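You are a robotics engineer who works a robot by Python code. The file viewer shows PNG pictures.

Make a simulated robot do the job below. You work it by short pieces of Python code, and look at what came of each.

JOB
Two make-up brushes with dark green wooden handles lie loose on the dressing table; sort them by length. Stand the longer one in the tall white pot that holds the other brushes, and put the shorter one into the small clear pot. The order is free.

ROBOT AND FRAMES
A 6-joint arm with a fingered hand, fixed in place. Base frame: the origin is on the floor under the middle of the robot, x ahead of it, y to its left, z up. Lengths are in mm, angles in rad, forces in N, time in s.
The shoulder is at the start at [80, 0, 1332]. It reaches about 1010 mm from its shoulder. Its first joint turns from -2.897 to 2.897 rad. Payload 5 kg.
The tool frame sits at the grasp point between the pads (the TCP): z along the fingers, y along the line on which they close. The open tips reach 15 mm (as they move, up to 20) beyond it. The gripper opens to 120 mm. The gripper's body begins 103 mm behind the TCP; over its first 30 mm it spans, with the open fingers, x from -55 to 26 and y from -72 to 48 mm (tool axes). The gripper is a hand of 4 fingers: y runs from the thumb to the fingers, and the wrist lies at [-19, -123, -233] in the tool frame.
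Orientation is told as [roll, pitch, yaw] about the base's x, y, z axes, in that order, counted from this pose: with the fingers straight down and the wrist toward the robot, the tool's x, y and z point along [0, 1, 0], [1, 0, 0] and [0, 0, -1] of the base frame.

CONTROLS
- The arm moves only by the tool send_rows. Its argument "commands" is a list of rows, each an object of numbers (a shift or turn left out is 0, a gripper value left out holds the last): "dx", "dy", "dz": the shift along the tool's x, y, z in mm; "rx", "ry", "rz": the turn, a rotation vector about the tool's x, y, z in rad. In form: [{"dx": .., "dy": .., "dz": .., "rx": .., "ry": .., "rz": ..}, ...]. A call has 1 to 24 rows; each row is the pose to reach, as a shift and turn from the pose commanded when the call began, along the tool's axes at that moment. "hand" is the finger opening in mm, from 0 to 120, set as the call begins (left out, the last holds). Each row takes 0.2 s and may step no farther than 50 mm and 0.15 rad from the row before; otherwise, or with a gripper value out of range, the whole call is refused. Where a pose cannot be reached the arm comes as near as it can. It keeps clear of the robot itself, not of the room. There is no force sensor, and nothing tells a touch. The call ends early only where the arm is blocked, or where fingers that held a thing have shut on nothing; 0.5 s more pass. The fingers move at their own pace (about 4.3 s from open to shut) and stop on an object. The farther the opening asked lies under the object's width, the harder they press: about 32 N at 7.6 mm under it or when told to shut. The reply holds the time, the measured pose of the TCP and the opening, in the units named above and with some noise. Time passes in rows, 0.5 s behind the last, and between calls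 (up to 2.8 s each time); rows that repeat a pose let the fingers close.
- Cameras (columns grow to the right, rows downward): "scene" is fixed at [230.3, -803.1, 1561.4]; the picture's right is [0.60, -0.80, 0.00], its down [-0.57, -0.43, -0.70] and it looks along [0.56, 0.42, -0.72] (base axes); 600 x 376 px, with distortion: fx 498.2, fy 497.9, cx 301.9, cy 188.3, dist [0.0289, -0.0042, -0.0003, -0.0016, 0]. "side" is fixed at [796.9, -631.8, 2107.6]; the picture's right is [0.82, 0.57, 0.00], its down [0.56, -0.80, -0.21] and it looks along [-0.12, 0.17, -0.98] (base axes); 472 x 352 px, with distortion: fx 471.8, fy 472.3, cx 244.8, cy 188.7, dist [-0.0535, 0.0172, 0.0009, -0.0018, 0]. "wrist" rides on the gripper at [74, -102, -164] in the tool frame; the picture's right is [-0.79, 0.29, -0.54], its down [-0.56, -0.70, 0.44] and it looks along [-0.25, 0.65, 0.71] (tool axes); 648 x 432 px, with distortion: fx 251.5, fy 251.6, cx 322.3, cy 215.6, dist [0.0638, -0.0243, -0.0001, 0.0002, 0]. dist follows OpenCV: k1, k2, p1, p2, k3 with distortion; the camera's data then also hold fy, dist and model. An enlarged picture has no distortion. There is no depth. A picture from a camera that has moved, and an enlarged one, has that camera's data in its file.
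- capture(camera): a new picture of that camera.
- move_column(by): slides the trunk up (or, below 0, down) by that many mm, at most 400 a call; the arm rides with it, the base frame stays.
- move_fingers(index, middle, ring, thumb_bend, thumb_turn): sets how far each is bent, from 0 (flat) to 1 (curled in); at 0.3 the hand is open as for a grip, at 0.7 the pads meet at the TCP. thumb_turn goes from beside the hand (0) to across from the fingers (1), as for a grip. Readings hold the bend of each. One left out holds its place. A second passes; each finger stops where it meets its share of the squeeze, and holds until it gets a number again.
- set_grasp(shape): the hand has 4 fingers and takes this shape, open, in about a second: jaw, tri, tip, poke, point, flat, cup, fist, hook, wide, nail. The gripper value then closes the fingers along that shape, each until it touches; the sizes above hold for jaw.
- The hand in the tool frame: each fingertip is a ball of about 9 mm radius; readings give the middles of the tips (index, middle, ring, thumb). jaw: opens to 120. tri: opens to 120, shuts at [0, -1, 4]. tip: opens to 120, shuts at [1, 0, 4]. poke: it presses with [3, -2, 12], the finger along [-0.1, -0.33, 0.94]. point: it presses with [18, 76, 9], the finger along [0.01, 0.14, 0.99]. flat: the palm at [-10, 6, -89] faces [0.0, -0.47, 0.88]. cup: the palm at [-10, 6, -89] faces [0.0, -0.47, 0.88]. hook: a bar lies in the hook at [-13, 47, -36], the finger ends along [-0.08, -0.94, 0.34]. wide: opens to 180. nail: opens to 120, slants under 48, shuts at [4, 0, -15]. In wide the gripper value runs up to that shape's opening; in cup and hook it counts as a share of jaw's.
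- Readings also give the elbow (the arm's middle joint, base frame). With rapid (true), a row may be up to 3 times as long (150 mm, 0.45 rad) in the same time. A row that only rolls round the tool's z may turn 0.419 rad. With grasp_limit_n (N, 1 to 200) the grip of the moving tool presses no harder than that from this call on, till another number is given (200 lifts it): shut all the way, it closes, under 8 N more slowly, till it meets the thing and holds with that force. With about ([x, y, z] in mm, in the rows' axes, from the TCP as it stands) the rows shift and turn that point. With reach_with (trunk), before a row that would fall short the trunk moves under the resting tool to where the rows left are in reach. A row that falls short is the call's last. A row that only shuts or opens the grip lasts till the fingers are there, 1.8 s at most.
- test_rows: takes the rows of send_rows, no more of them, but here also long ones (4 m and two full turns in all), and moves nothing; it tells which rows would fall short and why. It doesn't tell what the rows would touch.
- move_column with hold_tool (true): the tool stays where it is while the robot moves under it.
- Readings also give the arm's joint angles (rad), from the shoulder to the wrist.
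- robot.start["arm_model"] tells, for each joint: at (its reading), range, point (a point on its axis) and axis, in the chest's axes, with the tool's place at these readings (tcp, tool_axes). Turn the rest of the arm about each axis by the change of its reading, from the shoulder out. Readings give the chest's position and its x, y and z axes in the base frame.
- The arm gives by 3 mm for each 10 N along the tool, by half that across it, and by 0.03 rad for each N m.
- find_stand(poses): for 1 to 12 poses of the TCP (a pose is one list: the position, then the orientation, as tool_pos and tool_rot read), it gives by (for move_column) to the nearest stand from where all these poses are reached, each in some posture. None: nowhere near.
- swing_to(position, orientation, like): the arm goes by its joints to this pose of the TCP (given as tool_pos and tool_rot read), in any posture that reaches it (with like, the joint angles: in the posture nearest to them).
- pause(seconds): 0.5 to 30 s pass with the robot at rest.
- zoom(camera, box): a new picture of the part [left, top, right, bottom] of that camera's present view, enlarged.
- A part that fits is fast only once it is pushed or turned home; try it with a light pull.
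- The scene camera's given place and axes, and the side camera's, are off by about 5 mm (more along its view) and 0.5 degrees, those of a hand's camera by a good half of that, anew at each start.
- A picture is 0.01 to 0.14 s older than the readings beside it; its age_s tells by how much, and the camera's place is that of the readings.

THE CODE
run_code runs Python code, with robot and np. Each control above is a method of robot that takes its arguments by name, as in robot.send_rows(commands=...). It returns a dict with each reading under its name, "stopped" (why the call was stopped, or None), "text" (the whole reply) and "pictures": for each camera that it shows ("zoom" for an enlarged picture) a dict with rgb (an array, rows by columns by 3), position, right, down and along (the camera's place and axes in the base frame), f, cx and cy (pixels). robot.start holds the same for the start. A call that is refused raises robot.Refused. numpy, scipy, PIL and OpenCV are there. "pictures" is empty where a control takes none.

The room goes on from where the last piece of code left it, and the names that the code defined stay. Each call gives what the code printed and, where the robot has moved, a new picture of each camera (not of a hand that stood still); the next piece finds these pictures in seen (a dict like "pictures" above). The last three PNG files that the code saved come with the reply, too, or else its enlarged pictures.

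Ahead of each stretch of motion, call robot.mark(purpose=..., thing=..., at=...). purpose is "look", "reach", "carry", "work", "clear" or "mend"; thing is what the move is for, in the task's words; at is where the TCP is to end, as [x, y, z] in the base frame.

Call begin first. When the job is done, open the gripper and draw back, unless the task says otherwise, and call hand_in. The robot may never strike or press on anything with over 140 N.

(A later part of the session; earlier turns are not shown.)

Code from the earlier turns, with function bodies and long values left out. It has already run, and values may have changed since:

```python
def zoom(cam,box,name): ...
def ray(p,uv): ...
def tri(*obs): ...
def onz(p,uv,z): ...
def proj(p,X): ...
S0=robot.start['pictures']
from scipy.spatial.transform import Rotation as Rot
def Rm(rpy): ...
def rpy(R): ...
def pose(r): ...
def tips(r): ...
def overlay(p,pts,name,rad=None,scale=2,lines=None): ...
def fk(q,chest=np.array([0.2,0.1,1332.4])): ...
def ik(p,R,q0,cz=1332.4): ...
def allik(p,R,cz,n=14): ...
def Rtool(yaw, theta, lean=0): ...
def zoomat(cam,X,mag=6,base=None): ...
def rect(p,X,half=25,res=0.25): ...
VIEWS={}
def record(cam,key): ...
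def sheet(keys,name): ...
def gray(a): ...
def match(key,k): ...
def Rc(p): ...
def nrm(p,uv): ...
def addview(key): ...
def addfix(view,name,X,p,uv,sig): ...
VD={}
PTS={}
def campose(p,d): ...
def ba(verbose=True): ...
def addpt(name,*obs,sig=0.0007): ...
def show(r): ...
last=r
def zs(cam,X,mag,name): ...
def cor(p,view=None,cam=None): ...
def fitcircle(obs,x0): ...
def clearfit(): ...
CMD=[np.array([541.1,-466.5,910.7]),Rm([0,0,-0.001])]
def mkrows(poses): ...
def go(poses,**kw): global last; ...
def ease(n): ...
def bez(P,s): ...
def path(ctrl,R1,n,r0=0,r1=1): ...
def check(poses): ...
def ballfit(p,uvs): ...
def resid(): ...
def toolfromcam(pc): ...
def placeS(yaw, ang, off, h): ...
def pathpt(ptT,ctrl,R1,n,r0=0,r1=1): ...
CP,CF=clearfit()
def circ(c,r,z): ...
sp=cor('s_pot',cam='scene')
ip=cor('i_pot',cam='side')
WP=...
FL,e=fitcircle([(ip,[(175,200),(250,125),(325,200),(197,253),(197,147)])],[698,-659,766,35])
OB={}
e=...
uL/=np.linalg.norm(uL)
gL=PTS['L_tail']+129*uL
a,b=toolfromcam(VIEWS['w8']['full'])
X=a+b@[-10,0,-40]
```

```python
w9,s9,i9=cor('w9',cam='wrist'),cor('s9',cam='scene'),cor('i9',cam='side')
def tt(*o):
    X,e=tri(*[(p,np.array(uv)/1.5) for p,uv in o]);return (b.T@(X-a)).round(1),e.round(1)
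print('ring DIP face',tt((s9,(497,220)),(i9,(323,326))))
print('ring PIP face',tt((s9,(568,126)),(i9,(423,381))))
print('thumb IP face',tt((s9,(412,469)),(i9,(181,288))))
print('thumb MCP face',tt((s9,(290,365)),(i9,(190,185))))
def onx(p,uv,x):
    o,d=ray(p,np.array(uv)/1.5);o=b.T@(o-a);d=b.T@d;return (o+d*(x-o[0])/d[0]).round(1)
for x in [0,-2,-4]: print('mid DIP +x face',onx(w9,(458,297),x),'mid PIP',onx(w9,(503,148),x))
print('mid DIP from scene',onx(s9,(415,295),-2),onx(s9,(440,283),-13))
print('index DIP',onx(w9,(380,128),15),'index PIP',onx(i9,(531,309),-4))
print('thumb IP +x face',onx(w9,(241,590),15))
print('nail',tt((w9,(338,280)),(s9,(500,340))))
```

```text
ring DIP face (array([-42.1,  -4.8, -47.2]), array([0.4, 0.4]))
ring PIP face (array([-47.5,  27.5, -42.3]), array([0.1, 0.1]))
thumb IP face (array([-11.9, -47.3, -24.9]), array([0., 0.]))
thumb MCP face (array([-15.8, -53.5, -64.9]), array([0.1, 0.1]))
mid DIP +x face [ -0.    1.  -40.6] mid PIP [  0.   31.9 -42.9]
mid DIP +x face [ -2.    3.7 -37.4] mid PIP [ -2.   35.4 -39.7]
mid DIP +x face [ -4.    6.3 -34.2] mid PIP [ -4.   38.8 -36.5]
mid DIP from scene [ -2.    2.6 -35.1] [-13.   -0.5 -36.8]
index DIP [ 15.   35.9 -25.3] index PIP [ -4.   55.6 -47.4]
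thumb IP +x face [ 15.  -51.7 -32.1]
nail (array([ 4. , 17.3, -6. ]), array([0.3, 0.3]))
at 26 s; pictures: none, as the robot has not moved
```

```python
def handcaps(gap):
    s=(25-gap)/2
    th=[(2.7,-23.3+s,-15.3),(1.5,-49+s,-28),(-2,-55+s/2,-66),(0,-55,-120)]
    ix=[(3.1,21.8-s,-14.2),(4,37-s,-25),(8,56-s/2,-48),(15,38,-92)]
    mi=[(-11,-4,-56),(-13,1.5,-37),(-13,35,-39),(-13,40,-90)]
    ri=[(-33,-9,-66),(-32,-4,-46),(-37,28,-42),(-42,35,-90)]
    C=[]
    for ch,rr in [(th,[10,13,15,20]),(ix,[9.5,13,13,14]),(mi,[9.5,13,13,14]),(ri,[9.5,13,13,14])]:
        for i in range(3):
            for t in np.linspace(0,1,6): C.append(np.r_[np.array(ch[i])*(1-t)+np.array(ch[i+1])*t,rr[i]*(1-t)+rr[i+1]*t])
    C.append([74,-102,-164,28])
    return np.array(C,float)
def seg(A,B,r,n=30): return np.array([np.r_[np.array(A)*(1-t)+np.array(B)*t,r] for t in np.linspace(0,1,n)])
def clr(p,R,C,O):
    W=p+C[:,:3]@R.T
    return (np.linalg.norm(W[:,None]-O[None,:,:3],axis=2)-C[:,None,3]-O[None,:,3]).min()
stip=tri((cor('w9',cam='wrist'),(262,274)),(cor('s9',cam='scene'),(358,252)),(cor('i9',cam='side'),(208,254)));print(stip)
O_clear=np.array([c+[1] for c in circ(CP,27.5,799)]);O_short=seg([783,-387,765.5],stip[0],4.5)
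gL=PTS['L_tail']+119*uL;RL=Rtool(3.3,-4);PIN=np.array([2.9,-0.8,-14.8])
g=np.r_[gL[:2],771.5];s0=CMD[0]+CMD[1]@PIN
ps=pathpt(PIN,[s0+[-4,15,65],g+[0,-10,85],g+[0,0,45],g],RL,22,0.02,0.88)
check(ps)
for p,R in ps: print((p+R@PIN).round(),'pot %.0f short %.0f'%(clr(p,R,handcaps(25),O_clear),clr(p,R,handcaps(25),O_short)),end=' | ')
print(robot.test_rows(commands=mkrows(ps))['text'])
```

```text
(array([ 812.7 , -450.22,  827.16]), array([0.85, 1.16, 0.54]))
[ 812. -444.  814.] step 1 0.00 [ 0.54  0.87  0.    1.15  0.11 -1.05 -1.16] 0.0 el [ 369. -173.  877.] wr [ 646. -339.  990.] cam [ 661. -317.  875.]
[ 812. -443.  818.] step 4 0.00 [ 0.54  0.88  0.    1.16  0.1  -1.06 -1.15] 0.0 el [ 370. -173.  877.] wr [ 646. -338.  994.] cam [ 661. -316.  879.]
[ 812. -440.  823.] step 6 0.03 [ 0.54  0.89  0.    1.16  0.11 -1.09 -1.13] 0.0 el [ 372. -174.  881.] wr [ 647. -338. 1003.] cam [ 661. -314.  888.]
[ 811. -436.  829.] step 8 0.04 [ 0.54  0.9   0.    1.16  0.11 -1.12 -1.1 ] 0.0 el [ 375. -176.  887.] wr [ 648. -338. 1014.] cam [ 662. -310.  900.]
[ 810. -428.  835.] step 10 0.05 [ 0.53  0.92  0.    1.16  0.12 -1.17 -1.07] 0.0 el [ 379. -177.  892.] wr [ 650. -337. 1025.] cam [ 664. -304.  912.]
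[ 809. -418.  841.] step 11 0.05 [ 0.53  0.93  0.    1.17  0.12 -1.22 -1.02] 0.0 el [ 383. -176.  897.] wr [ 652. -334. 1036.] cam [ 665. -296.  925.]
[ 808. -405.  844.] step 13 0.06 [ 0.52  0.95  0.    1.17  0.13 -1.27 -0.97] 0.0 el [ 386. -175.  901.] wr [ 655. -330. 1046.] cam [ 667. -285.  937.]
[ 807. -390.  845.] step 15 0.07 [ 0.51  0.95  0.    1.18  0.14 -1.32 -0.91] 0.0 el [ 389. -174.  904.] wr [ 658. -324. 1053.] cam [ 670. -274.  947.]
[ 806. -373.  844.] step 17 0.07 [ 0.5   0.96  0.    1.18  0.15 -1.36 -0.85] 0.0 el [ 392. -171.  906.] wr [ 661. -319. 1058.] cam [ 672. -261.  955.]
[ 805. -356.  839.] step 18 0.07 [ 0.49  0.96  0.    1.18  0.17 -1.4  -0.78] 0.0 el [ 393. -169.  907.] wr [ 663. -314. 1059.] cam [ 675. -250.  960.]
[ 804. -340.  833.] step 17 0.08 [ 0.49  0.96  0.    1.18  0.19 -1.43 -0.72] 0.0 el [ 395. -167.  907.] wr [ 666. -310. 1057.] cam [ 678. -240.  963.]
[ 803. -326.  825.] step 16 0.08 [ 0.48  0.96  0.    1.16  0.22 -1.45 -0.67] 0.0 el [ 395. -165.  907.] wr [ 669. -309. 1053.] cam [ 681. -232.  964.]
[ 802. -314.  816.] step 15 0.07 [ 0.48  0.96  0.    1.14  0.25 -1.46 -0.62] 0.0 el [ 395. -165.  907.] wr [ 672. -311. 1046.] cam [ 684. -228.  962.]
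[ 802. -305.  806.] step 13 0.07 [ 0.49  0.96  0.    1.11  0.28 -1.46 -0.57] 0.0 el [ 395. -166.  907.] wr [ 674. -314. 1037.] cam [ 687. -226.  959.]
[ 801. -298.  796.] step 12 0.07 [ 0.49  0.96  0.    1.08  0.32 -1.46 -0.54] 0.0 el [ 394. -168.  908.] wr [ 676. -320. 1028.] cam [ 690. -227.  956.]
[ 801. -294.  787.] step 10 0.06 [ 0.5   0.97  0.    1.04  0.35 -1.45 -0.51] 0.0 el [ 394. -171.  909.] wr [ 678. -326. 1018.] cam [ 693. -230.  951.]
[ 801. -291.  778.] step 9 0.05 [ 0.51  0.97  0.    1.    0.38 -1.44 -0.49] 0.0 el [ 393. -174.  911.] wr [ 680. -334. 1009.] cam [ 695. -234.  947.]
[ 801. -290.  771.] step 7 0.00 [ 0.51  0.97  0.    0.99  0.38 -1.43 -0.49] 0.0 el [ 392. -173.  908.] wr [ 680. -333. 1002.] cam [ 695. -234.  939.]
[ 801. -290.  765.] step 6 0.00 [ 0.51  0.96  0.    0.99  0.38 -1.42 -0.5 ] 0.0 el [ 391. -172.  906.] wr [ 680. -333.  996.] cam [ 695. -233.  933.]
[ 801. -290.  760.] step 4 0.00 [ 0.51  0.96  0.    0.98  0.38 -1.41 -0.5 ] 0.0 el [ 390. -172.  905.] wr [ 680. -332.  991.] cam [ 695. -233.  929.]
[ 801. -290.  757.] step 3 0.00 [ 0.51  0.95  0.    0.98  0.38 -1.41 -0.5 ] 0.0 el [ 390. -172.  904.] wr [ 680. -332.  989.] cam [ 695. -233.  926.]
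[ 801. -290.  757.] step 1 0.00 [ 0.51  0.95  0.    0.98  0.38 -1.4  -0.5 ] 0.0 el [ 390. -172.  904.] wr [ 680. -332.  988.] cam [ 695. -233.  925.]
[ 807. -432.  822.] pot 14 short 8 | [ 807. -431.  826.] pot 17 short 9 | [ 807. -429.  832.] pot 22 short 13 | [ 806. -424.  838.] pot 29 short 18 | [ 806. -417.  845.] pot 36 short 26 | [ 805. -408.  851.] pot 41 short 35 | [ 804. -395.  855.] pot 46 short 45 | [ 803. -381.  856.] pot 47 short 55 | [ 802. -364.  856.] pot 46 short 64 | [ 802. -348.  852.] pot 48 short 72 | [ 801. -333.  846.] pot 53 short 79 | [ 801. -320.  839.] pot 58 short 83 | [ 800. -309.  830.] pot 63 short 85 | [ 800. -301.  820.] pot 59 short 85 | [ 800. -295.  811.] pot 53 short 80 | [ 800. -291.  801.] pot 47 short 73 | [ 800. -289.  793.] pot 43 short 67 | [ 800. -288.  786.] pot 41 short 63 | [ 800. -288.  780.] pot 40 short 59 | [ 800. -288.  775.] pot 40 short 57 | [ 800. -288.  772.] pot 40 short 56 | [ 800. -288.  772.] pot 40 short 55 | every row is in reach
fingertips at the last pose, as now bent (base frame): [[822.0, -286.0, 770.0], [797.0, -306.0, 811.0], [793.0, -328.0, 819.0], [777.0, -290.0, 772.0]]
at 26 s; pictures: scene, wrist, side
```

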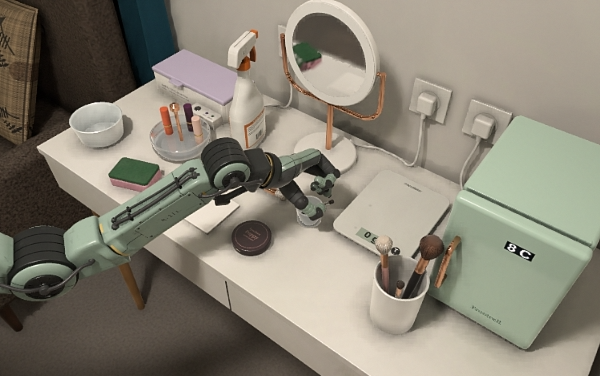

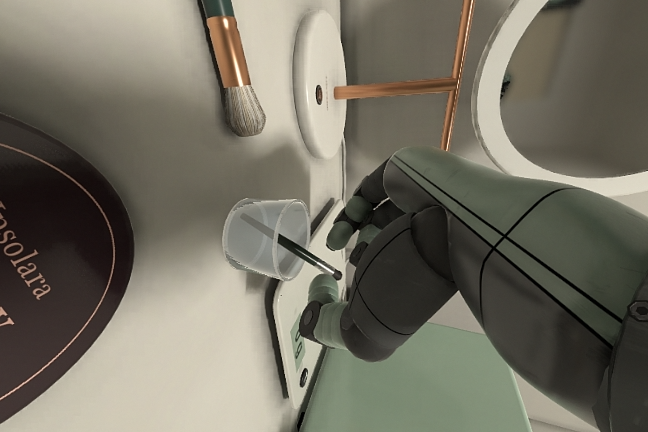

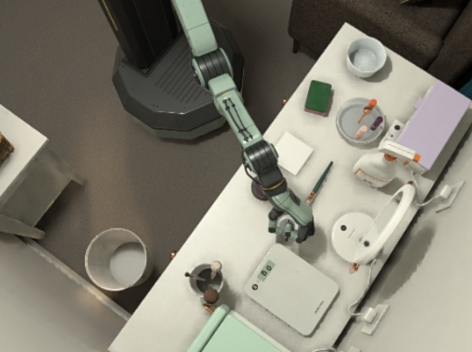

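```python
robot.mark(purpose='reach',thing='the longer make-up brush',at=ps[-1][0].tolist())
r=go(ps)
pc=robot.capture(camera='wrist')['pictures']['wrist'];a,b=toolfromcam(pc);T=a+np.array(r['fingertips'])@b.T;print(a,T)
X=gL+[0,15,5]
zs('wrist',X,2.6,'w10');zs('scene',gL+[0,-40,10],3.5,'s10')
overlay(cor('w10',cam='wrist'),T[[0,3]],'w10.png',9,lines=[[PTS['L_tail'],PTS['L_f1']]])
```

```text
stopped : None
time : 30.8
tool_pos : [800.7, -291.3, 755.0]
tool_rot : [0.064, -0.001, 0.054]
finger_gap : 24.4
shape : nail
bend : [0.72, 0.93, 0.95, 0.48, 1.0]
fingertips : [[3.1, 21.8, -14.2], [-11.1, -3.8, -56.4], [-32.9, -9.1, -65.9], [2.7, -23.3, -15.3]]
joint angles : [0.504, 0.949, 0.0, 0.983, 0.377, -1.401, -0.499]
elbow : [391.2, -171.7, 902.1]
chest position : [-0.9, -0.6, 1107.9]
cmd [ 800.61 -289.52  756.53] [0.07, 0.0, 0.058]
[ 800.93 -290.71  755.49] [[ 822.59 -287.32  769.84]
 [ 798.   -305.56  811.08]
 [ 793.95 -328.18  819.17]
 [ 777.59 -290.27  770.96]]
at 31 s; pictures: scene, wrist, side, s10.png, w10.png
```

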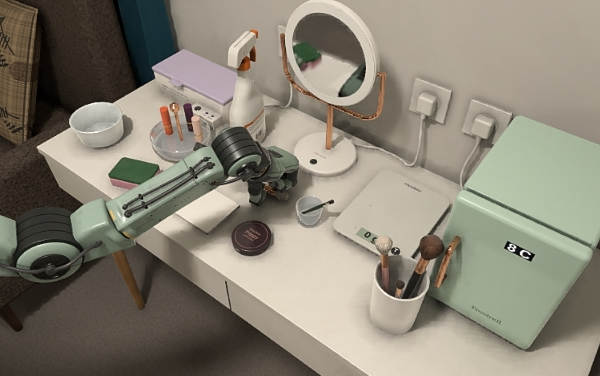

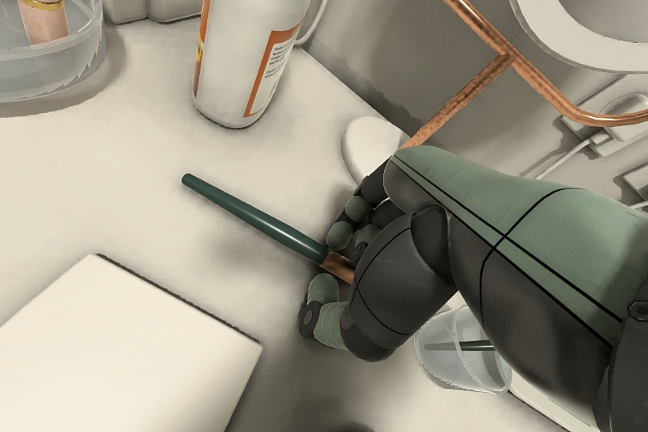

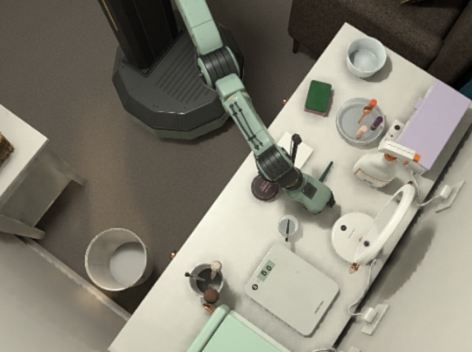

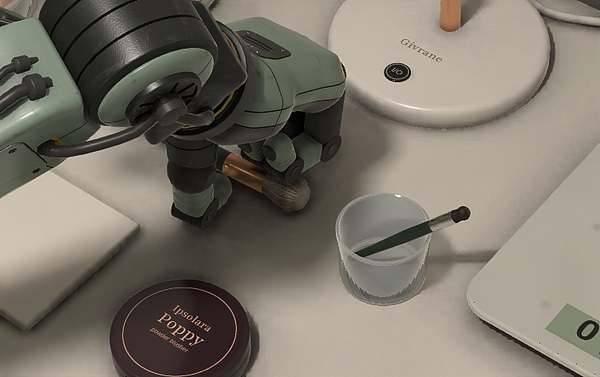

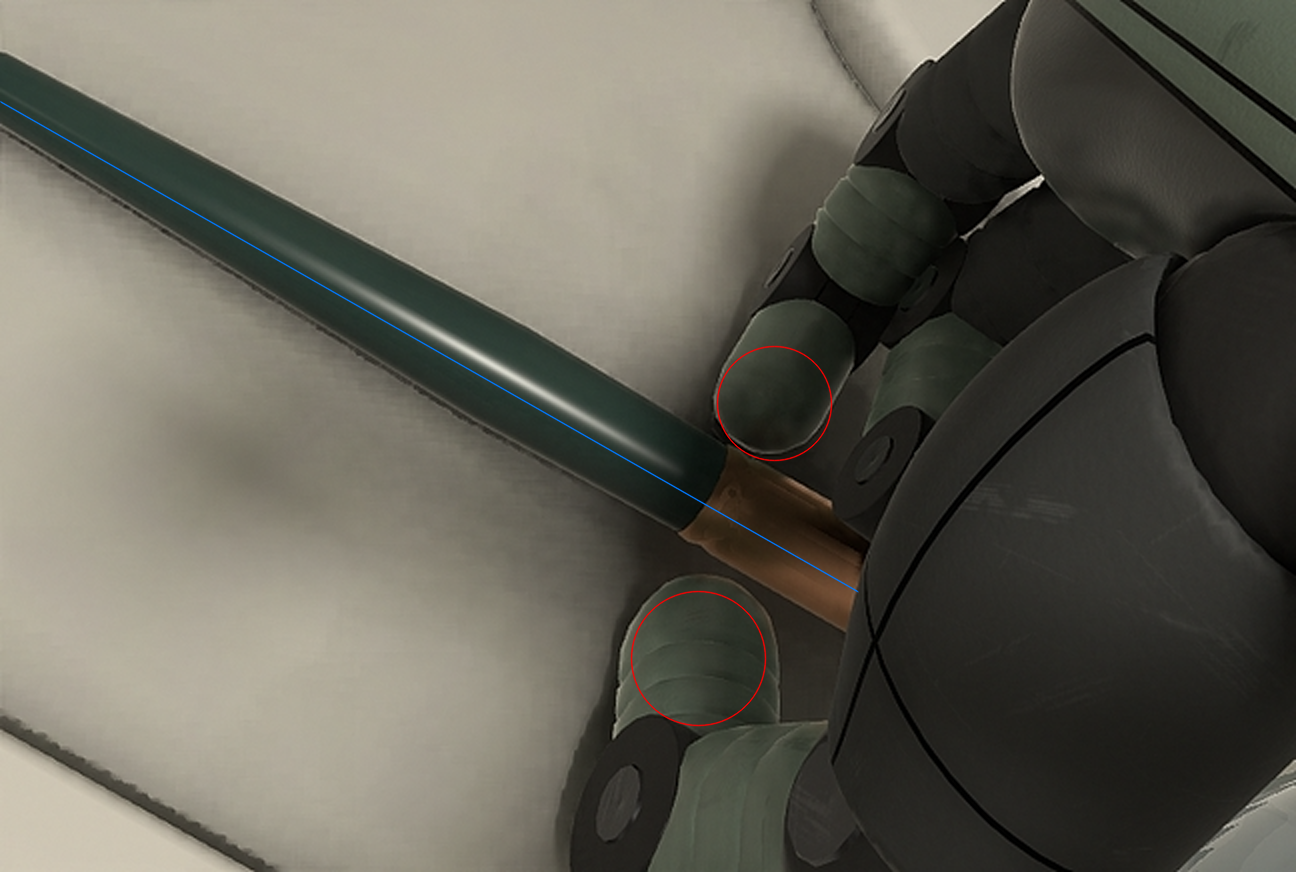

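```python
r=go([(CMD[0].copy(),CMD[1])],hand=0,grasp_limit_n=7.5)
zs('wrist',gL+[0,45,0],2.4,'w11');zs('scene',gL+[0,0,10],5,'s11')
```

```text
stopped : None
time : 32.3
tool_pos : [800.7, -291.2, 755.0]
tool_rot : [0.064, -0.001, 0.054]
finger_gap : 9.0
shape : nail
bend : [0.74, 0.97, 0.98, 0.48, 1.0]
fingertips : [[4.3, 12.3, -14.8], [-10.8, -4.4, -61.3], [-32.4, -8.1, -71.9], [3.0, -17.1, -16.4]]
joint angles : [0.504, 0.949, 0.0, 0.984, 0.377, -1.401, -0.499]
elbow : [390.0, -171.5, 901.0]
chest position : [-0.9, -0.6, 1107.9]
cmd [ 800.61 -289.52  756.53] [0.07, 0.0, 0.058]
at 32 s; pictures: scene, wrist, side, w11.png, s11.png
```

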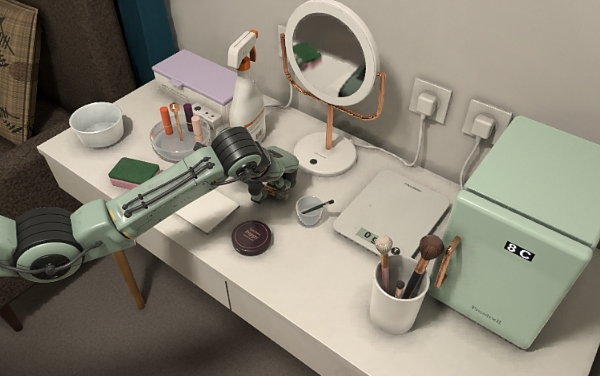

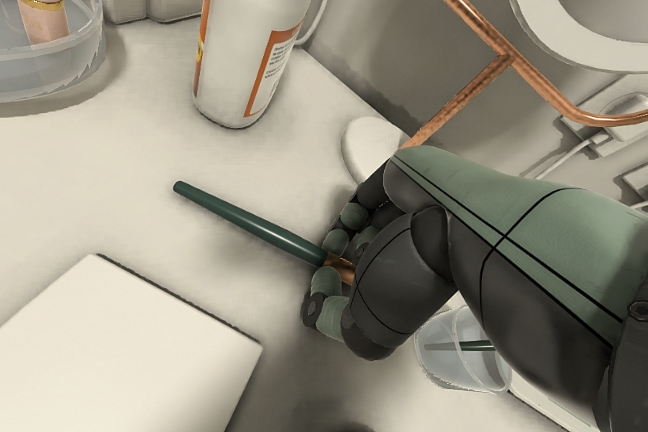

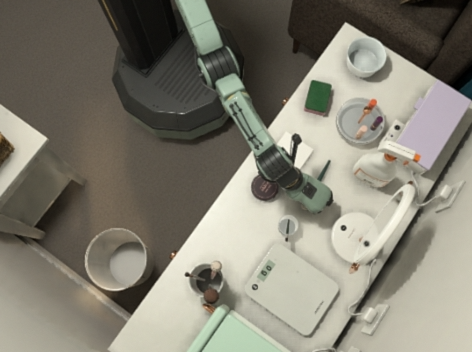

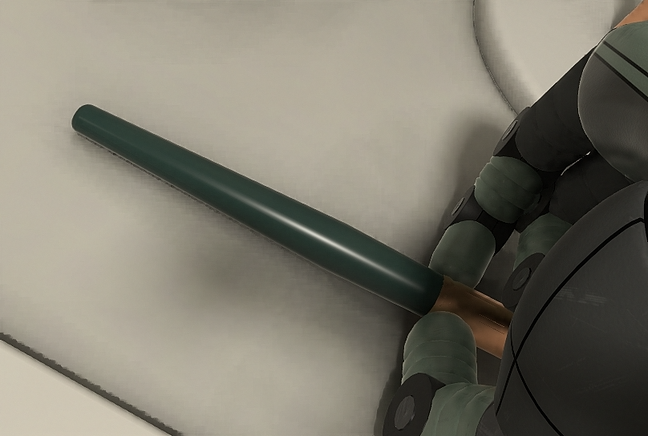

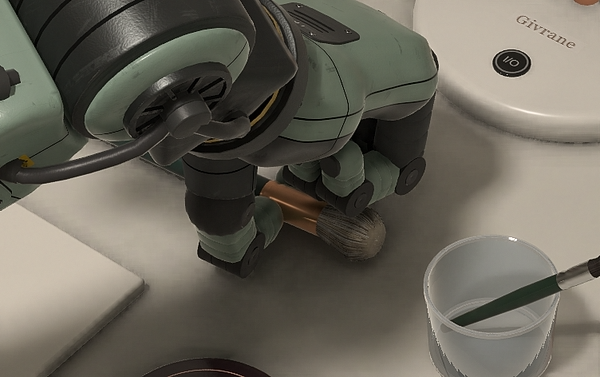

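```python
robot.mark(purpose='carry',thing='the longer make-up brush',at=[680,-645,897])
p0=CMD[0].copy()
r=go([(p0+[0,0,z],RL) for z in [6,14,22,30,38,46]])
pc=robot.capture(camera='wrist')['pictures']['wrist'];a,b=toolfromcam(pc);print(a)
zs('wrist',a+b@[50,0,-15],2.2,'w12');zs('scene',a+b@[20,0,-15],4,'s12');zs('side',a+b@[50,0,-15],4,'i12')
```

```text
stopped : None
time : 33.9
tool_pos : [801.1, -292.0, 801.3]
tool_rot : [0.064, -0.001, 0.054]
finger_gap : 8.5
shape : nail
bend : [0.74, 1.0, 1.0, 0.48, 1.0]
fingertips : [[4.3, 12.3, -14.8], [-10.3, -2.7, -69.2], [-33.4, -6.5, -76.9], [3.0, -17.1, -16.4]]
joint angles : [0.506, 0.995, 0.0, 1.03, 0.374, -1.487, -0.466]
elbow : [400.5, -175.8, 921.2]
chest position : [-1.0, -0.7, 1107.9]
cmd [ 800.61 -289.52  802.53] [0.07, 0.0, 0.058]
[ 799.43 -291.32  800.86]
at 34 s; pictures: scene, wrist, side, w12.png, s12.png, i12.png
```

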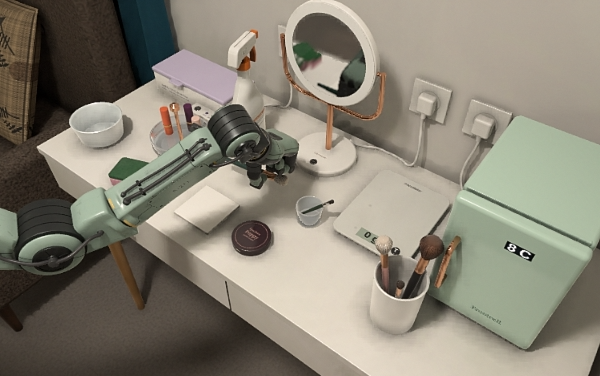

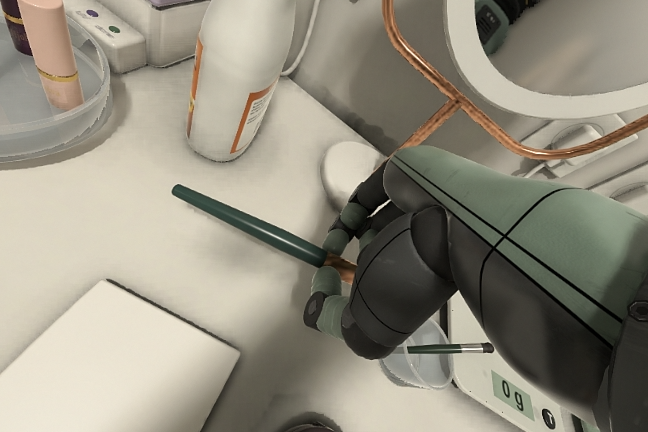

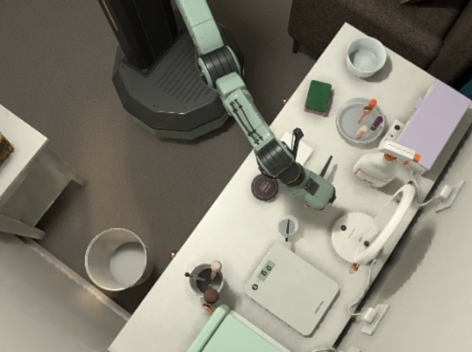

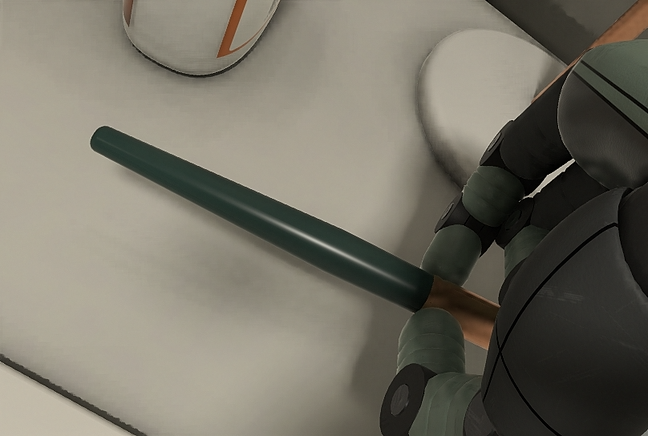

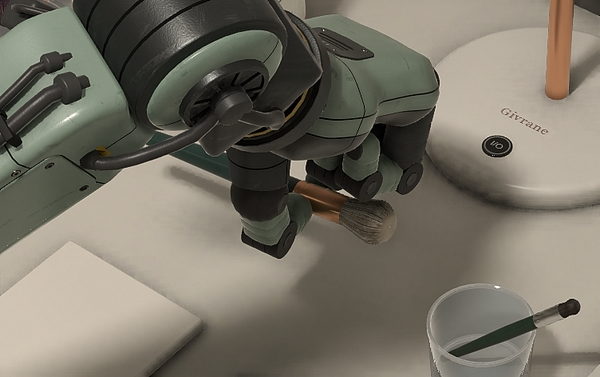

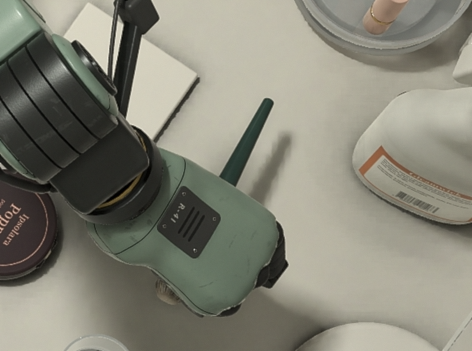

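```python
w=cor('w12',cam='wrist')
tl,e1=tri((w,(96,136)),(cor('i12',cam='side'),(269,99)))
f0,e2=tri((w,(425,290)),(cor('s12',cam='scene'),(296,191)))
print(tl,e1,f0,e2,np.linalg.norm(tl-f0))
tlT=b.T@(tl-a);f0T=b.T@(f0-a);print(tlT,f0T)
uT=(f0T-tlT)/np.linalg.norm(f0T-tlT);print(uT)
def dirv(az): return np.array([np.cos(np.radians(az)),np.sin(np.radians(az)),0])
def RplaceL(yaw,lean,az):
    want=dirv(az)*np.sin(np.radians(lean))+[0,0,np.cos(np.radians(lean))]
    R=Rtool(yaw,90);u=R@uT;ax=np.cross(u,want)
    return Rot.from_rotvec(ax/np.linalg.norm(ax)*np.arcsin(np.linalg.norm(ax))).as_matrix()@R
OBST={}
for n,(t,h,rs,rh) in OB.items():
    u=(h-t)/np.linalg.norm(h-t);s_=seg(t,h,rs,50);s_[:,3]=np.minimum(rs,np.linspace(0.55*rs,1.4*rs,50))
    OBST[n]=np.vstack([s_,np.r_[h,rh],np.r_[h-u*rh*0.7,rh*0.8]])
OBST['pot']=np.array([c+[1.5] for z in np.linspace(765,878,20) for c in circ(WP,37+6.5*(z-765)/113,z)])
OBST['short']=np.vstack([O_short,O_clear])
OBST['fridge']=np.vstack([seg([748,-712,850],[748,-712,955],9),seg([775,-690,765],[775,-690,1040],12),seg([775,-690,1040],[1000,-690,1040],12)])
def brushcaps():
    s_=np.linspace(0,160,50);return np.c_[tlT+s_[:,None]*uT,np.interp(s_,[0,80,111,141,158,160],[4.2,7.7,7.3,7.3,11.7,11.7])]
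def report(ps,gap=10):
    for p,R in ps: print((p+R@tlT).round(),' hand',{n:int(clr(p,R,handcaps(gap),O)) for n,O in OBST.items()},' brush',[int(clr(p,R,brushcaps(),O)) for n,O in OBST.items()])
AZ=146
RH=RplaceL(42,0,AZ);hov=np.r_[WP[:2],898]+23*dirv(AZ);t0=CMD[0]+CMD[1]@tlT
ps=pathpt(tlT,[t0+[-15,-60,50],hov+dirv(125)*110+[0,0,28],hov],RH,24,0,0.97)
check(ps);report(ps)
RF=RplaceL(42,9.5,AZ);fin=np.r_[WP[:2],775]+14*dirv(AZ);PF=fin-RF@tlT
check([(PF,RF)]);report([(PF,RF)]);report([(PF,RF)],24);print(PF+np.array(last['fingertips'])@RF.T)
```

```text
[ 782.55 -170.81  811.01] [0.49 0.49] [ 795.18 -280.84  819.69] [0.66 0.66] 111.08709138119183
[121.65 -10.25  -2.56] [ 11.85  -3.66 -18.13]
[-0.99  0.06 -0.14]
[ 801. -290.  804.] step 2 0.01 [ 0.51  1.    0.    1.03  0.38 -1.49 -0.47] 0.0 el [ 397. -176.  920.] wr [ 679. -332. 1035.] cam [ 695. -233.  972.]
[ 801. -293.  808.] step 5 0.02 [ 0.51  1.    0.    1.04  0.37 -1.49 -0.48] 0.0 el [ 397. -176.  920.] wr [ 678. -331. 1039.] cam [ 693. -233.  974.]
[ 801. -298.  815.] step 8 0.03 [ 0.51  1.    0.    1.07  0.36 -1.49 -0.5 ] 0.0 el [ 397. -176.  919.] wr [ 675. -330. 1045.] cam [ 690. -234.  978.]
[ 800. -305.  825.] step 12 0.05 [ 0.51  0.99  0.    1.1   0.35 -1.5  -0.53] 0.0 el [ 396. -177.  919.] wr [ 671. -330. 1054.] cam [ 686. -237.  983.]
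[ 798. -315.  837.] step 16 0.06 [ 0.52  0.99  0.    1.13  0.33 -1.5  -0.57] 0.0 el [ 395. -178.  918.] wr [ 664. -331. 1064.] cam [ 679. -241.  989.]
[ 795. -329.  852.] step 21 0.07 [ 0.53  0.99  0.    1.18  0.32 -1.5  -0.62] 0.0 el [ 392. -182.  917.] wr [ 654. -334. 1076.] cam [ 670. -249.  995.]
[ 790. -347.  869.] step 25 0.08 [ 0.54  0.99  0.    1.22  0.32 -1.5  -0.69] 0.0 el [ 389. -187.  916.] wr [ 642. -340. 1088.] cam [ 658. -260. 1002.]
[ 782. -369.  887.] step 29 0.09 [ 0.57  0.99  0.    1.27  0.32 -1.49 -0.76] 0.0 el [ 384. -194.  915.] wr [ 627. -350. 1099.] cam [ 644. -276. 1009.]
[ 773. -395.  906.] step 33 0.10 [ 0.6   0.98  0.    1.31  0.33 -1.48 -0.85] 0.0 el [ 377. -204.  915.] wr [ 609. -363. 1110.] cam [ 627. -296. 1014.]
[ 762. -423.  925.] step 36 0.10 [ 0.64  0.98  0.    1.34  0.35 -1.46 -0.95] 0.0 el [ 369. -215.  914.] wr [ 588. -379. 1119.] cam [ 609. -321. 1019.]
[ 750. -454.  944.] step 38 0.11 [ 0.69  0.98  0.    1.37  0.38 -1.44 -1.05] 0.0 el [ 359. -228.  914.] wr [ 566. -398. 1126.] cam [ 589. -348. 1021.]
[ 737. -485.  962.] step 38 0.11 [ 0.73  0.98  0.    1.39  0.42 -1.4  -1.17] 0.0 el [ 347. -241.  914.] wr [ 544. -419. 1130.] cam [ 570. -378. 1022.]
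[ 724. -516.  978.] step 37 0.11 [ 0.78  0.98  0.    1.39  0.48 -1.35 -1.28] 0.0 el [ 335. -254.  915.] wr [ 523. -441. 1131.] cam [ 552. -410. 1021.]
[ 713. -544.  991.] step 34 0.11 [ 0.83  0.99  0.    1.38  0.54 -1.3  -1.41] 0.0 el [ 323. -266.  915.] wr [ 503. -463. 1129.] cam [ 536. -441. 1018.]
[ 703. -571. 1003.] step 30 0.10 [ 0.87  0.99  0.    1.35  0.61 -1.25 -1.54] 0.0 el [ 311. -277.  916.] wr [ 485. -485. 1125.] cam [ 522. -472. 1013.]
[ 696. -593. 1011.] step 25 0.10 [ 0.91  0.99  0.    1.32  0.69 -1.19 -1.67] 0.0 el [ 301. -285.  916.] wr [ 471. -504. 1117.] cam [ 512. -499. 1006.]
[ 691. -612. 1017.] step 20 0.09 [ 0.94  0.99  0.    1.29  0.76 -1.14 -1.8 ] 0.0 el [ 293. -292.  917.] wr [ 460. -522. 1108.] cam [ 504. -524.  999.]
[ 688. -626. 1020.] step 15 0.08 [ 0.96  0.99  0.    1.25  0.84 -1.09 -1.93] 0.0 el [ 286. -297.  917.] wr [ 452. -536. 1098.] cam [ 500. -545.  990.]
[ 688. -637. 1022.] step 11 0.07 [ 0.98  0.99  0.    1.21  0.91 -1.06 -2.04] 0.0 el [ 282. -300.  918.] wr [ 448. -547. 1087.] cam [ 499. -562.  982.]
[ 688. -644. 1022.] step 7 0.06 [ 0.99  0.99  0.    1.17  0.97 -1.03 -2.15] 0.0 el [ 279. -303.  918.] wr [ 445. -556. 1077.] cam [ 500. -575.  973.]
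[ 690. -649. 1021.] step 5 0.05 [ 1.    0.99  0.    1.14  1.02 -1.   -2.24] 0.0 el [ 277. -304.  919.] wr [ 445. -562. 1068.] cam [ 501. -584.  967.]
[ 693. -654. 1020.] step 6 0.01 [ 1.    1.01  0.    1.1   1.05 -0.99 -2.28] 0.0 el [ 278. -306.  923.] wr [ 447. -568. 1064.] cam [ 504. -591.  964.]
[ 695. -658. 1019.] step 4 0.00 [ 1.    1.02  0.    1.08  1.06 -0.98 -2.29] 0.0 el [ 279. -308.  927.] wr [ 449. -571. 1063.] cam [ 506. -594.  963.]
[ 696. -659. 1018.] step 1 0.00 [ 1.    1.02  0.    1.07  1.06 -0.98 -2.3 ] 0.0 el [ 279. -308.  928.] wr [ 450. -573. 1063.] cam [ 507. -596.  962.]
[ 783. -170.  814.]  hand {'pink': 283, 'brown': 329, 'small': 346, 'pot': 289, 'short': 57, 'fridge': 333}  brush [294, 334, 344, 292, 44, 339]
[ 783. -172.  816.]  hand {'pink': 281, 'brown': 327, 'small': 345, 'pot': 288, 'short': 59, 'fridge': 333}  brush [290, 332, 342, 289, 45, 336]
[ 781. -177.  819.]  hand {'pink': 277, 'brown': 325, 'small': 343, 'pot': 285, 'short': 63, 'fridge': 331}  brush [284, 328, 340, 285, 47, 332]
[ 779. -185.  824.]  hand {'pink': 270, 'brown': 320, 'small': 339, 'pot': 279, 'short': 70, 'fridge': 328}  brush [275, 322, 335, 278, 51, 326]
[ 775. -196.  829.]  hand {'pink': 261, 'brown': 313, 'small': 332, 'pot': 271, 'short': 73, 'fridge': 321}  brush [263, 313, 328, 268, 59, 317]
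[ 769. -211.  836.]  hand {'pink': 248, 'brown': 299, 'small': 322, 'pot': 260, 'short': 73, 'fridge': 310}  brush [248, 298, 317, 256, 71, 305]
[ 762. -231.  844.]  hand {'pink': 231, 'brown': 282, 'small': 309, 'pot': 247, 'short': 79, 'fridge': 295}  brush [228, 279, 303, 240, 87, 289]
[ 752. -256.  852.]  hand {'pink': 212, 'brown': 263, 'small': 291, 'pot': 231, 'short': 91, 'fridge': 277}  brush [206, 257, 285, 222, 94, 269]
[ 741. -286.  860.]  hand {'pink': 190, 'brown': 241, 'small': 269, 'pot': 213, 'short': 103, 'fridge': 256}  brush [182, 232, 262, 203, 98, 246]
[ 728. -320.  869.]  hand {'pink': 167, 'brown': 219, 'small': 239, 'pot': 189, 'short': 111, 'fridge': 233}  brush [158, 207, 237, 186, 98, 222]
[ 715. -357.  877.]  hand {'pink': 139, 'brown': 197, 'small': 209, 'pot': 167, 'short': 126, 'fridge': 209}  brush [135, 183, 212, 171, 95, 196]
[ 703. -396.  885.]  hand {'pink': 113, 'brown': 173, 'small': 179, 'pot': 149, 'short': 148, 'fridge': 186}  brush [116, 162, 189, 160, 101, 171]
[ 691. -436.  892.]  hand {'pink': 93, 'brown': 149, 'small': 153, 'pot': 136, 'short': 170, 'fridge': 164}  brush [104, 145, 169, 146, 116, 149]
[ 681. -474.  897.]  hand {'pink': 78, 'brown': 129, 'small': 130, 'pot': 128, 'short': 192, 'fridge': 146}  brush [87, 133, 153, 124, 137, 131]
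[ 673. -510.  901.]  hand {'pink': 70, 'brown': 114, 'small': 113, 'pot': 126, 'short': 211, 'fridge': 131}  brush [67, 122, 129, 100, 160, 117]
[ 668. -542.  904.]  hand {'pink': 70, 'brown': 104, 'small': 102, 'pot': 127, 'short': 224, 'fridge': 117}  brush [49, 107, 106, 75, 179, 108]
[ 665. -570.  905.]  hand {'pink': 72, 'brown': 97, 'small': 94, 'pot': 129, 'short': 234, 'fridge': 105}  brush [33, 93, 84, 52, 196, 102]
[ 665. -593.  905.]  hand {'pink': 73, 'brown': 92, 'small': 89, 'pot': 131, 'short': 240, 'fridge': 97}  brush [22, 80, 65, 35, 210, 99]
[ 667. -611.  904.]  hand {'pink': 72, 'brown': 87, 'small': 86, 'pot': 131, 'short': 243, 'fridge': 91}  brush [17, 69, 49, 23, 221, 96]
[ 670. -625.  902.]  hand {'pink': 70, 'brown': 82, 'small': 83, 'pot': 130, 'short': 244, 'fridge': 86}  brush [16, 60, 38, 18, 228, 93]
[ 674. -635.  901.]  hand {'pink': 68, 'brown': 78, 'small': 80, 'pot': 129, 'short': 243, 'fridge': 82}  brush [16, 52, 30, 18, 233, 90]
[ 677. -641.  899.]  hand {'pink': 66, 'brown': 74, 'small': 77, 'pot': 127, 'short': 243, 'fridge': 77}  brush [18, 46, 26, 20, 236, 84]
[ 680. -645.  898.]  hand {'pink': 65, 'brown': 70, 'small': 76, 'pot': 126, 'short': 244, 'fridge': 73}  brush [19, 42, 23, 22, 237, 80]
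[ 680. -646.  898.]  hand {'pink': 64, 'brown': 69, 'small': 75, 'pot': 126, 'short': 244, 'fridge': 72}  brush [19, 41, 23, 22, 238, 78]
[ 687. -652.  897.] step 392 1.74 [ 1.01  0.84  0.    0.95  1.48 -0.83 -2.85] 0.0 el [ 255. -278.  865.] wr [ 437. -566.  900.] cam [ 507. -597.  810.]
[ 688. -651.  775.]  hand {'pink': -3, 'brown': 43, 'small': 4, 'pot': 1, 'short': 172, 'fridge': 81}  brush [6, 16, 6, 3, 225, 79]
[ 688. -651.  775.]  hand {'pink': -6, 'brown': 43, 'small': 1, 'pot': 1, 'short': 168, 'fridge': 82}  brush [6, 16, 6, 3, 225, 79]
[[ 685.8  -632.91  893.71]
 [ 636.66 -603.93  905.63]
 [ 626.67 -602.04  928.09]
 [ 663.18 -651.73  892.09]]
at 34 s; pictures: none, as the robot has not moved
```

```python
res=[];HC=np.vstack([handcaps(9.5)[:36],handcaps(20)]);BC=brushcaps()
potrim=OBST['pot'][OBST['pot'][:,2]>860]
for z in [774,780,786]:
  best=[]
  for yaw in [42,48,54,60]:
    for az in [140,143,146,149,152]:
        for tr,lean in [(14,10.5),(18,8.5),(22,6.4)]:
            R=RplaceL(yaw,lean,az);P=np.r_[WP[:2],z]+tr*dirv(az)-R@tlT
            c=[clr(P,R,HC,O) for O in (OBST['pink'],OBST['small'],potrim)]+[clr(P,R,BC,potrim)]
            best.append((min(c[:2]),yaw,az,tr,lean,np.round(c,1),P,R))
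  best.sort(key=lambda x:-x[0])
  for yaw in [42,48,54,60]:
    for tr in [14,22]:
      x=[k for k in best if k[1]==yaw and k[3]==tr][0];q,e=ik(x[6],x[7],[1,0.84,0,0.95,1.48,-0.83,-2.85],1108);print(z,x[1:6],q,round(e,1))
R=RplaceL(42,9.5,146);P=PF;W=P+HC[:,:3]@R.T;O=OBST['pink'];D=np.linalg.norm(W[:,None]-O[None,:,:3],axis=2)-HC[:,None,3]-O[None,:,3];i,j=np.unravel_index(D.argmin(),D.shape);print(HC[i],O[j])
```

```text
774 (42, 152, 14, 10.5, array([-3.1,  1.8,  0.5,  1.2])) [ 1.02  0.84  0.    0.93  1.53 -0.83 -2.89] 0.0
774 (42, 152, 22, 6.4, array([-4. ,  1.5,  2. ,  1. ])) [ 1.01  0.85  0.    0.97  1.39 -0.85 -2.75] 0.0
774 (48, 152, 14, 10.5, array([0. , 0.4, 0.4, 1.2])) [ 1.04  0.91  0.    0.79  1.59 -0.96 -2.99] 0.0
774 (48, 152, 22, 6.4, array([-0.8, -0. ,  1.9,  1. ])) [ 1.04  0.91  0.    0.83  1.48 -0.97 -2.86] 0.0
774 (54, 143, 14, 10.5, array([0.7, 0.4, 0.8, 1.4])) [ 1.05  0.95  0.    0.74  1.56 -1.07 -3.  ] 8.6
774 (54, 143, 22, 6.4, array([ 0.1, -0. ,  2. ,  1.1])) [ 1.05  0.99  0.    0.68  1.53 -1.08 -2.96] 0.0
774 (60, 140, 14, 10.5, array([ 1.7, -1.8,  1. ,  1.2])) [ 1.07  0.99  0.    0.7   1.54 -1.16 -3.  ] 20.4
774 (60, 140, 22, 6.4, array([ 1.2, -2.3,  2.2,  1. ])) [ 1.07  1.05  0.    0.59  1.53 -1.18 -3.  ] 10.0
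780 (42, 152, 14, 10.5, array([-3.5,  1.8,  6.2,  2.2])) [ 1.02  0.84  0.    0.94  1.51 -0.84 -2.87] 0.0
780 (42, 152, 22, 6.4, array([-4.3,  1.6,  7.9,  1.6])) [ 1.01  0.85  0.    0.98  1.38 -0.85 -2.73] 0.0
780 (48, 152, 14, 10.5, array([-0.1,  0. ,  6.3,  2.2])) [ 1.04  0.91  0.    0.81  1.58 -0.96 -2.97] 0.0
780 (48, 152, 22, 6.4, array([-0.9, -0.4,  7.8,  1.6])) [ 1.04  0.92  0.    0.85  1.47 -0.97 -2.84] 0.0
780 (54, 143, 14, 10.5, array([0.5, 0. , 6.6, 2.4])) [ 1.05  0.96  0.    0.74  1.57 -1.07 -3.  ] 6.5
780 (54, 143, 22, 6.4, array([ 0. , -0.4,  7.9,  1.8])) [ 1.05  0.99  0.    0.7   1.52 -1.08 -2.94] 0.0
780 (60, 140, 14, 10.5, array([ 1.6, -2.5,  7. ,  2.2])) [ 1.07  1.    0.    0.69  1.54 -1.16 -3.  ] 18.5
780 (60, 140, 22, 6.4, array([ 1.1, -2.9,  8.1,  1.6])) [ 1.07  1.06  0.    0.58  1.53 -1.18 -3.  ] 8.2
786 (42, 146, 14, 10.5, array([-5.8,  3.8, 12.1,  3.3])) [ 1.01  0.84  0.    0.97  1.48 -0.83 -2.84] 0.0
786 (42, 146, 22, 6.4, array([-7. ,  3.6, 13.8,  2.1])) [ 1.01  0.85  0.    1.    1.35 -0.85 -2.7 ] 0.0
786 (48, 152, 14, 10.5, array([-2.5, -0.4, 12.1,  3.3])) [ 1.04  0.91  0.    0.82  1.57 -0.96 -2.95] 0.0
786 (48, 152, 22, 6.4, array([-3.7, -0.7, 13.8,  2.1])) [ 1.04  0.92  0.    0.86  1.46 -0.97 -2.82] 0.0
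786 (54, 143, 14, 10.5, array([-0.5, -0.3, 12.5,  3.4])) [ 1.05  0.97  0.    0.73  1.57 -1.07 -3.  ] 4.5
786 (54, 146, 22, 6.4, array([-1.3, -1.5, 13.8,  2.1])) [ 1.06  1.    0.    0.71  1.52 -1.08 -2.93] 0.0
786 (60, 140, 14, 10.5, array([ 1.2, -3. , 12.9,  3.3])) [ 1.07  1.01  0.    0.69  1.55 -1.17 -3.  ] 16.6
786 (60, 140, 22, 6.4, array([-0.1, -3.5, 14. ,  2.1])) [ 1.07  1.07  0.    0.57  1.53 -1.18 -3.  ] 6.5
[  3.64  28.42 -20.68  11.6 ] [ 704.24 -622.39  895.59    6.  ]
at 34 s; pictures: none, as the robot has not moved
```

```python
AZ=149
RH=RplaceL(48,0,AZ);hov=np.r_[WP[:2],895]+23*dirv(AZ);t0=CMD[0]+CMD[1]@tlT
ps=pathpt(tlT,[t0+[-15,-60,50],hov+dirv(131)*110+[0,0,32],hov],RH,24,0,0.97)
print(min(clr(p,R,brushcaps(),OBST['pink']) for p,R in ps),min(clr(p,R,brushcaps(),OBST['pot']) for p,R in ps))
t=robot.test_rows(commands=mkrows(ps));print(t['text'])
if t['text'].startswith('every'):
    robot.mark(purpose='carry',thing='the longer make-up brush',at=[682,-654,897])
    r=go(ps)
    pc=robot.capture(camera='wrist')['pictures']['wrist'];a,b=toolfromcam(pc);print(a)
    X=hov+[0,0,50]
    zs('wrist',X,1.9,'w13');zs('scene',X+[0,0,15],2.8,'s13');zs('side',X,5,'i13')
```

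```text
18.805869355497798 16.23867438083615
every row is in reach
fingertips at the last pose, as now bent (base frame): [[693.0, -639.0, 1013.0], [644.0, -617.0, 1035.0], [637.0, -617.0, 1058.0], [672.0, -660.0, 1013.0]]
stopped : None
time : 39.2
tool_pos : [695.7, -659.3, 1013.4]
tool_rot : [-1.433, -0.06, 0.836]
finger_gap : 8.3
shape : nail
bend : [0.74, 1.0, 1.0, 0.48, 1.0]
fingertips : [[4.3, 12.3, -14.8], [-10.3, -2.7, -69.2], [-32.8, -5.8, -78.3], [3.7, -16.7, -16.9]]
joint angles : [1.028, 1.077, 0.0, 0.934, 1.201, -1.052, -2.449]
elbow : [275.9, -320.6, 946.5]
chest position : [-1.0, -0.7, 1107.9]
cmd [ 696.26 -658.02 1015.48] [-1.43, -0.059, 0.834]
[ 696.7  -659.84 1014.74]
at 39 s; pictures: scene, wrist, side, w13.png, s13.png, i13.png
```

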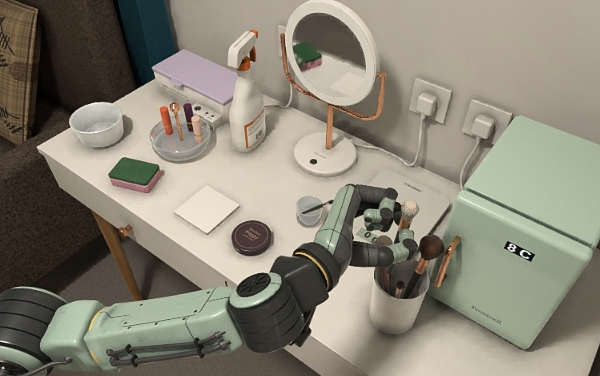

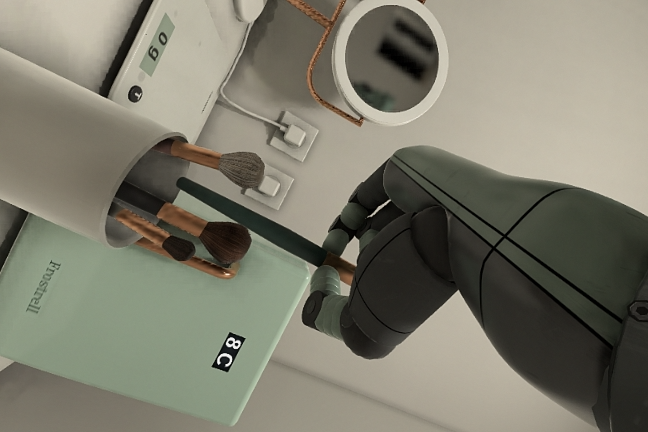

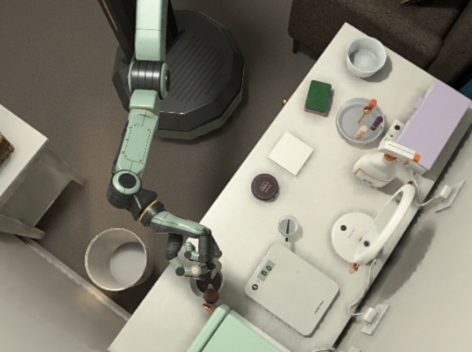

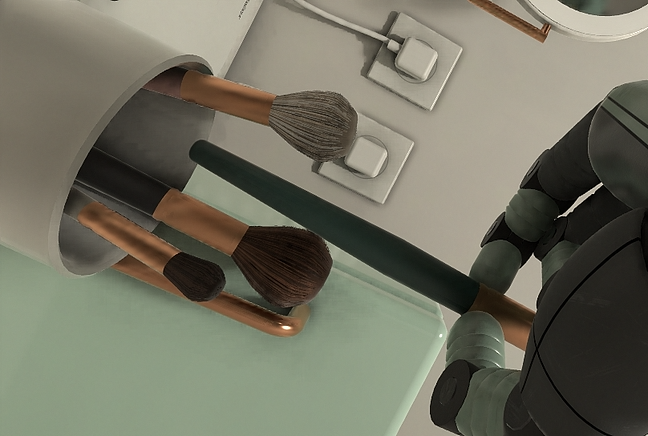

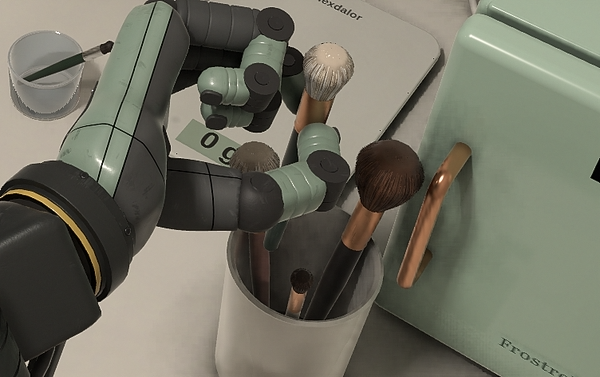

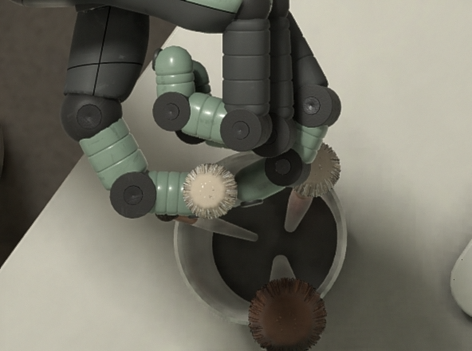

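```python
record('wrist','w13');addview('w13')
addpt('pinkF',('w13','w13',(272,110)),('sc','s_pot',(233,108)),sig=0.002)
addpt('brownF0',('w13','w13',(162,203)),('sc','s_pot',(350,166)),sig=0.002)
s=ba(False);print(2*s.cost,VD['w13'])
w=cor('w13','w13');sc=cor('s13',cam='scene');si=cor('i13',cam='side')
tl,e1=tri((w,(193,148)),(sc,(270.5,251)));print('tail',tl,e1,'expected',a+b@tlT)
hd,e2=tri((sc,(329,67)),(si,(210,190)));print('head',hd,e2,np.linalg.norm(hd-tl))
print('old',tlT,uT)
tlT=b.T@(tl-a);uT=b.T@(hd-tl)/np.linalg.norm(hd-tl);print('new',tlT,uT,tlT+119*uT)
print(proj(w,tl+111*b@uT))
sp=cor('s_pot',cam='scene');ip=cor('i_pot',cam='side')
print('pink',tri((w,(325,125)),(sp,(232,73)),(ip,(296,113))),OB['pink'][1])
print('small',tri((w,(204,281)),(sp,(289,211)),(ip,(121,162))),OB['small'][1])
overlay(w,[tl],'o1.png',None,lines=[circ(WP,WP[3],WP[2]),[tl,hd]]+[[o[0],o[1]] for o in OB.values()])
H=handcaps(9.5);overlay(si,(a+H[:36,:3]@b.T)[[0,5,11,18,23,29]],'o2.png',10)
```

```text
w13 T 0.99; w13 disp 0.98; w13 west 0.97; 
76.57898323390926 [ 0.2  -0.2   0.02  0.    0.    0.  ]
tail [ 682.32 -644.25  894.58] [1.03 1.03] expected [ 680.6  -649.52  894.15]
head [ 683.69 -652.26 1054.19] [0.34 0.34] 159.81927321770237
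old [121.65 -10.25  -2.56] [-0.99  0.06 -0.14]
new [121.82  -5.16  -4.81] [-1.    0.03 -0.09] [  3.4   -1.88 -16.06]
[468.63 299.48]
pink (array([ 706.12, -615.95,  926.49]), array([0.26, 0.46, 0.29])) [ 704.91 -615.69  928.04]
small (array([ 657.56, -674.38,  922.57]), array([0.1 , 0.23, 0.19])) [ 656.62 -674.    924.17]
at 39 s; pictures: o1.png, o2.png
```

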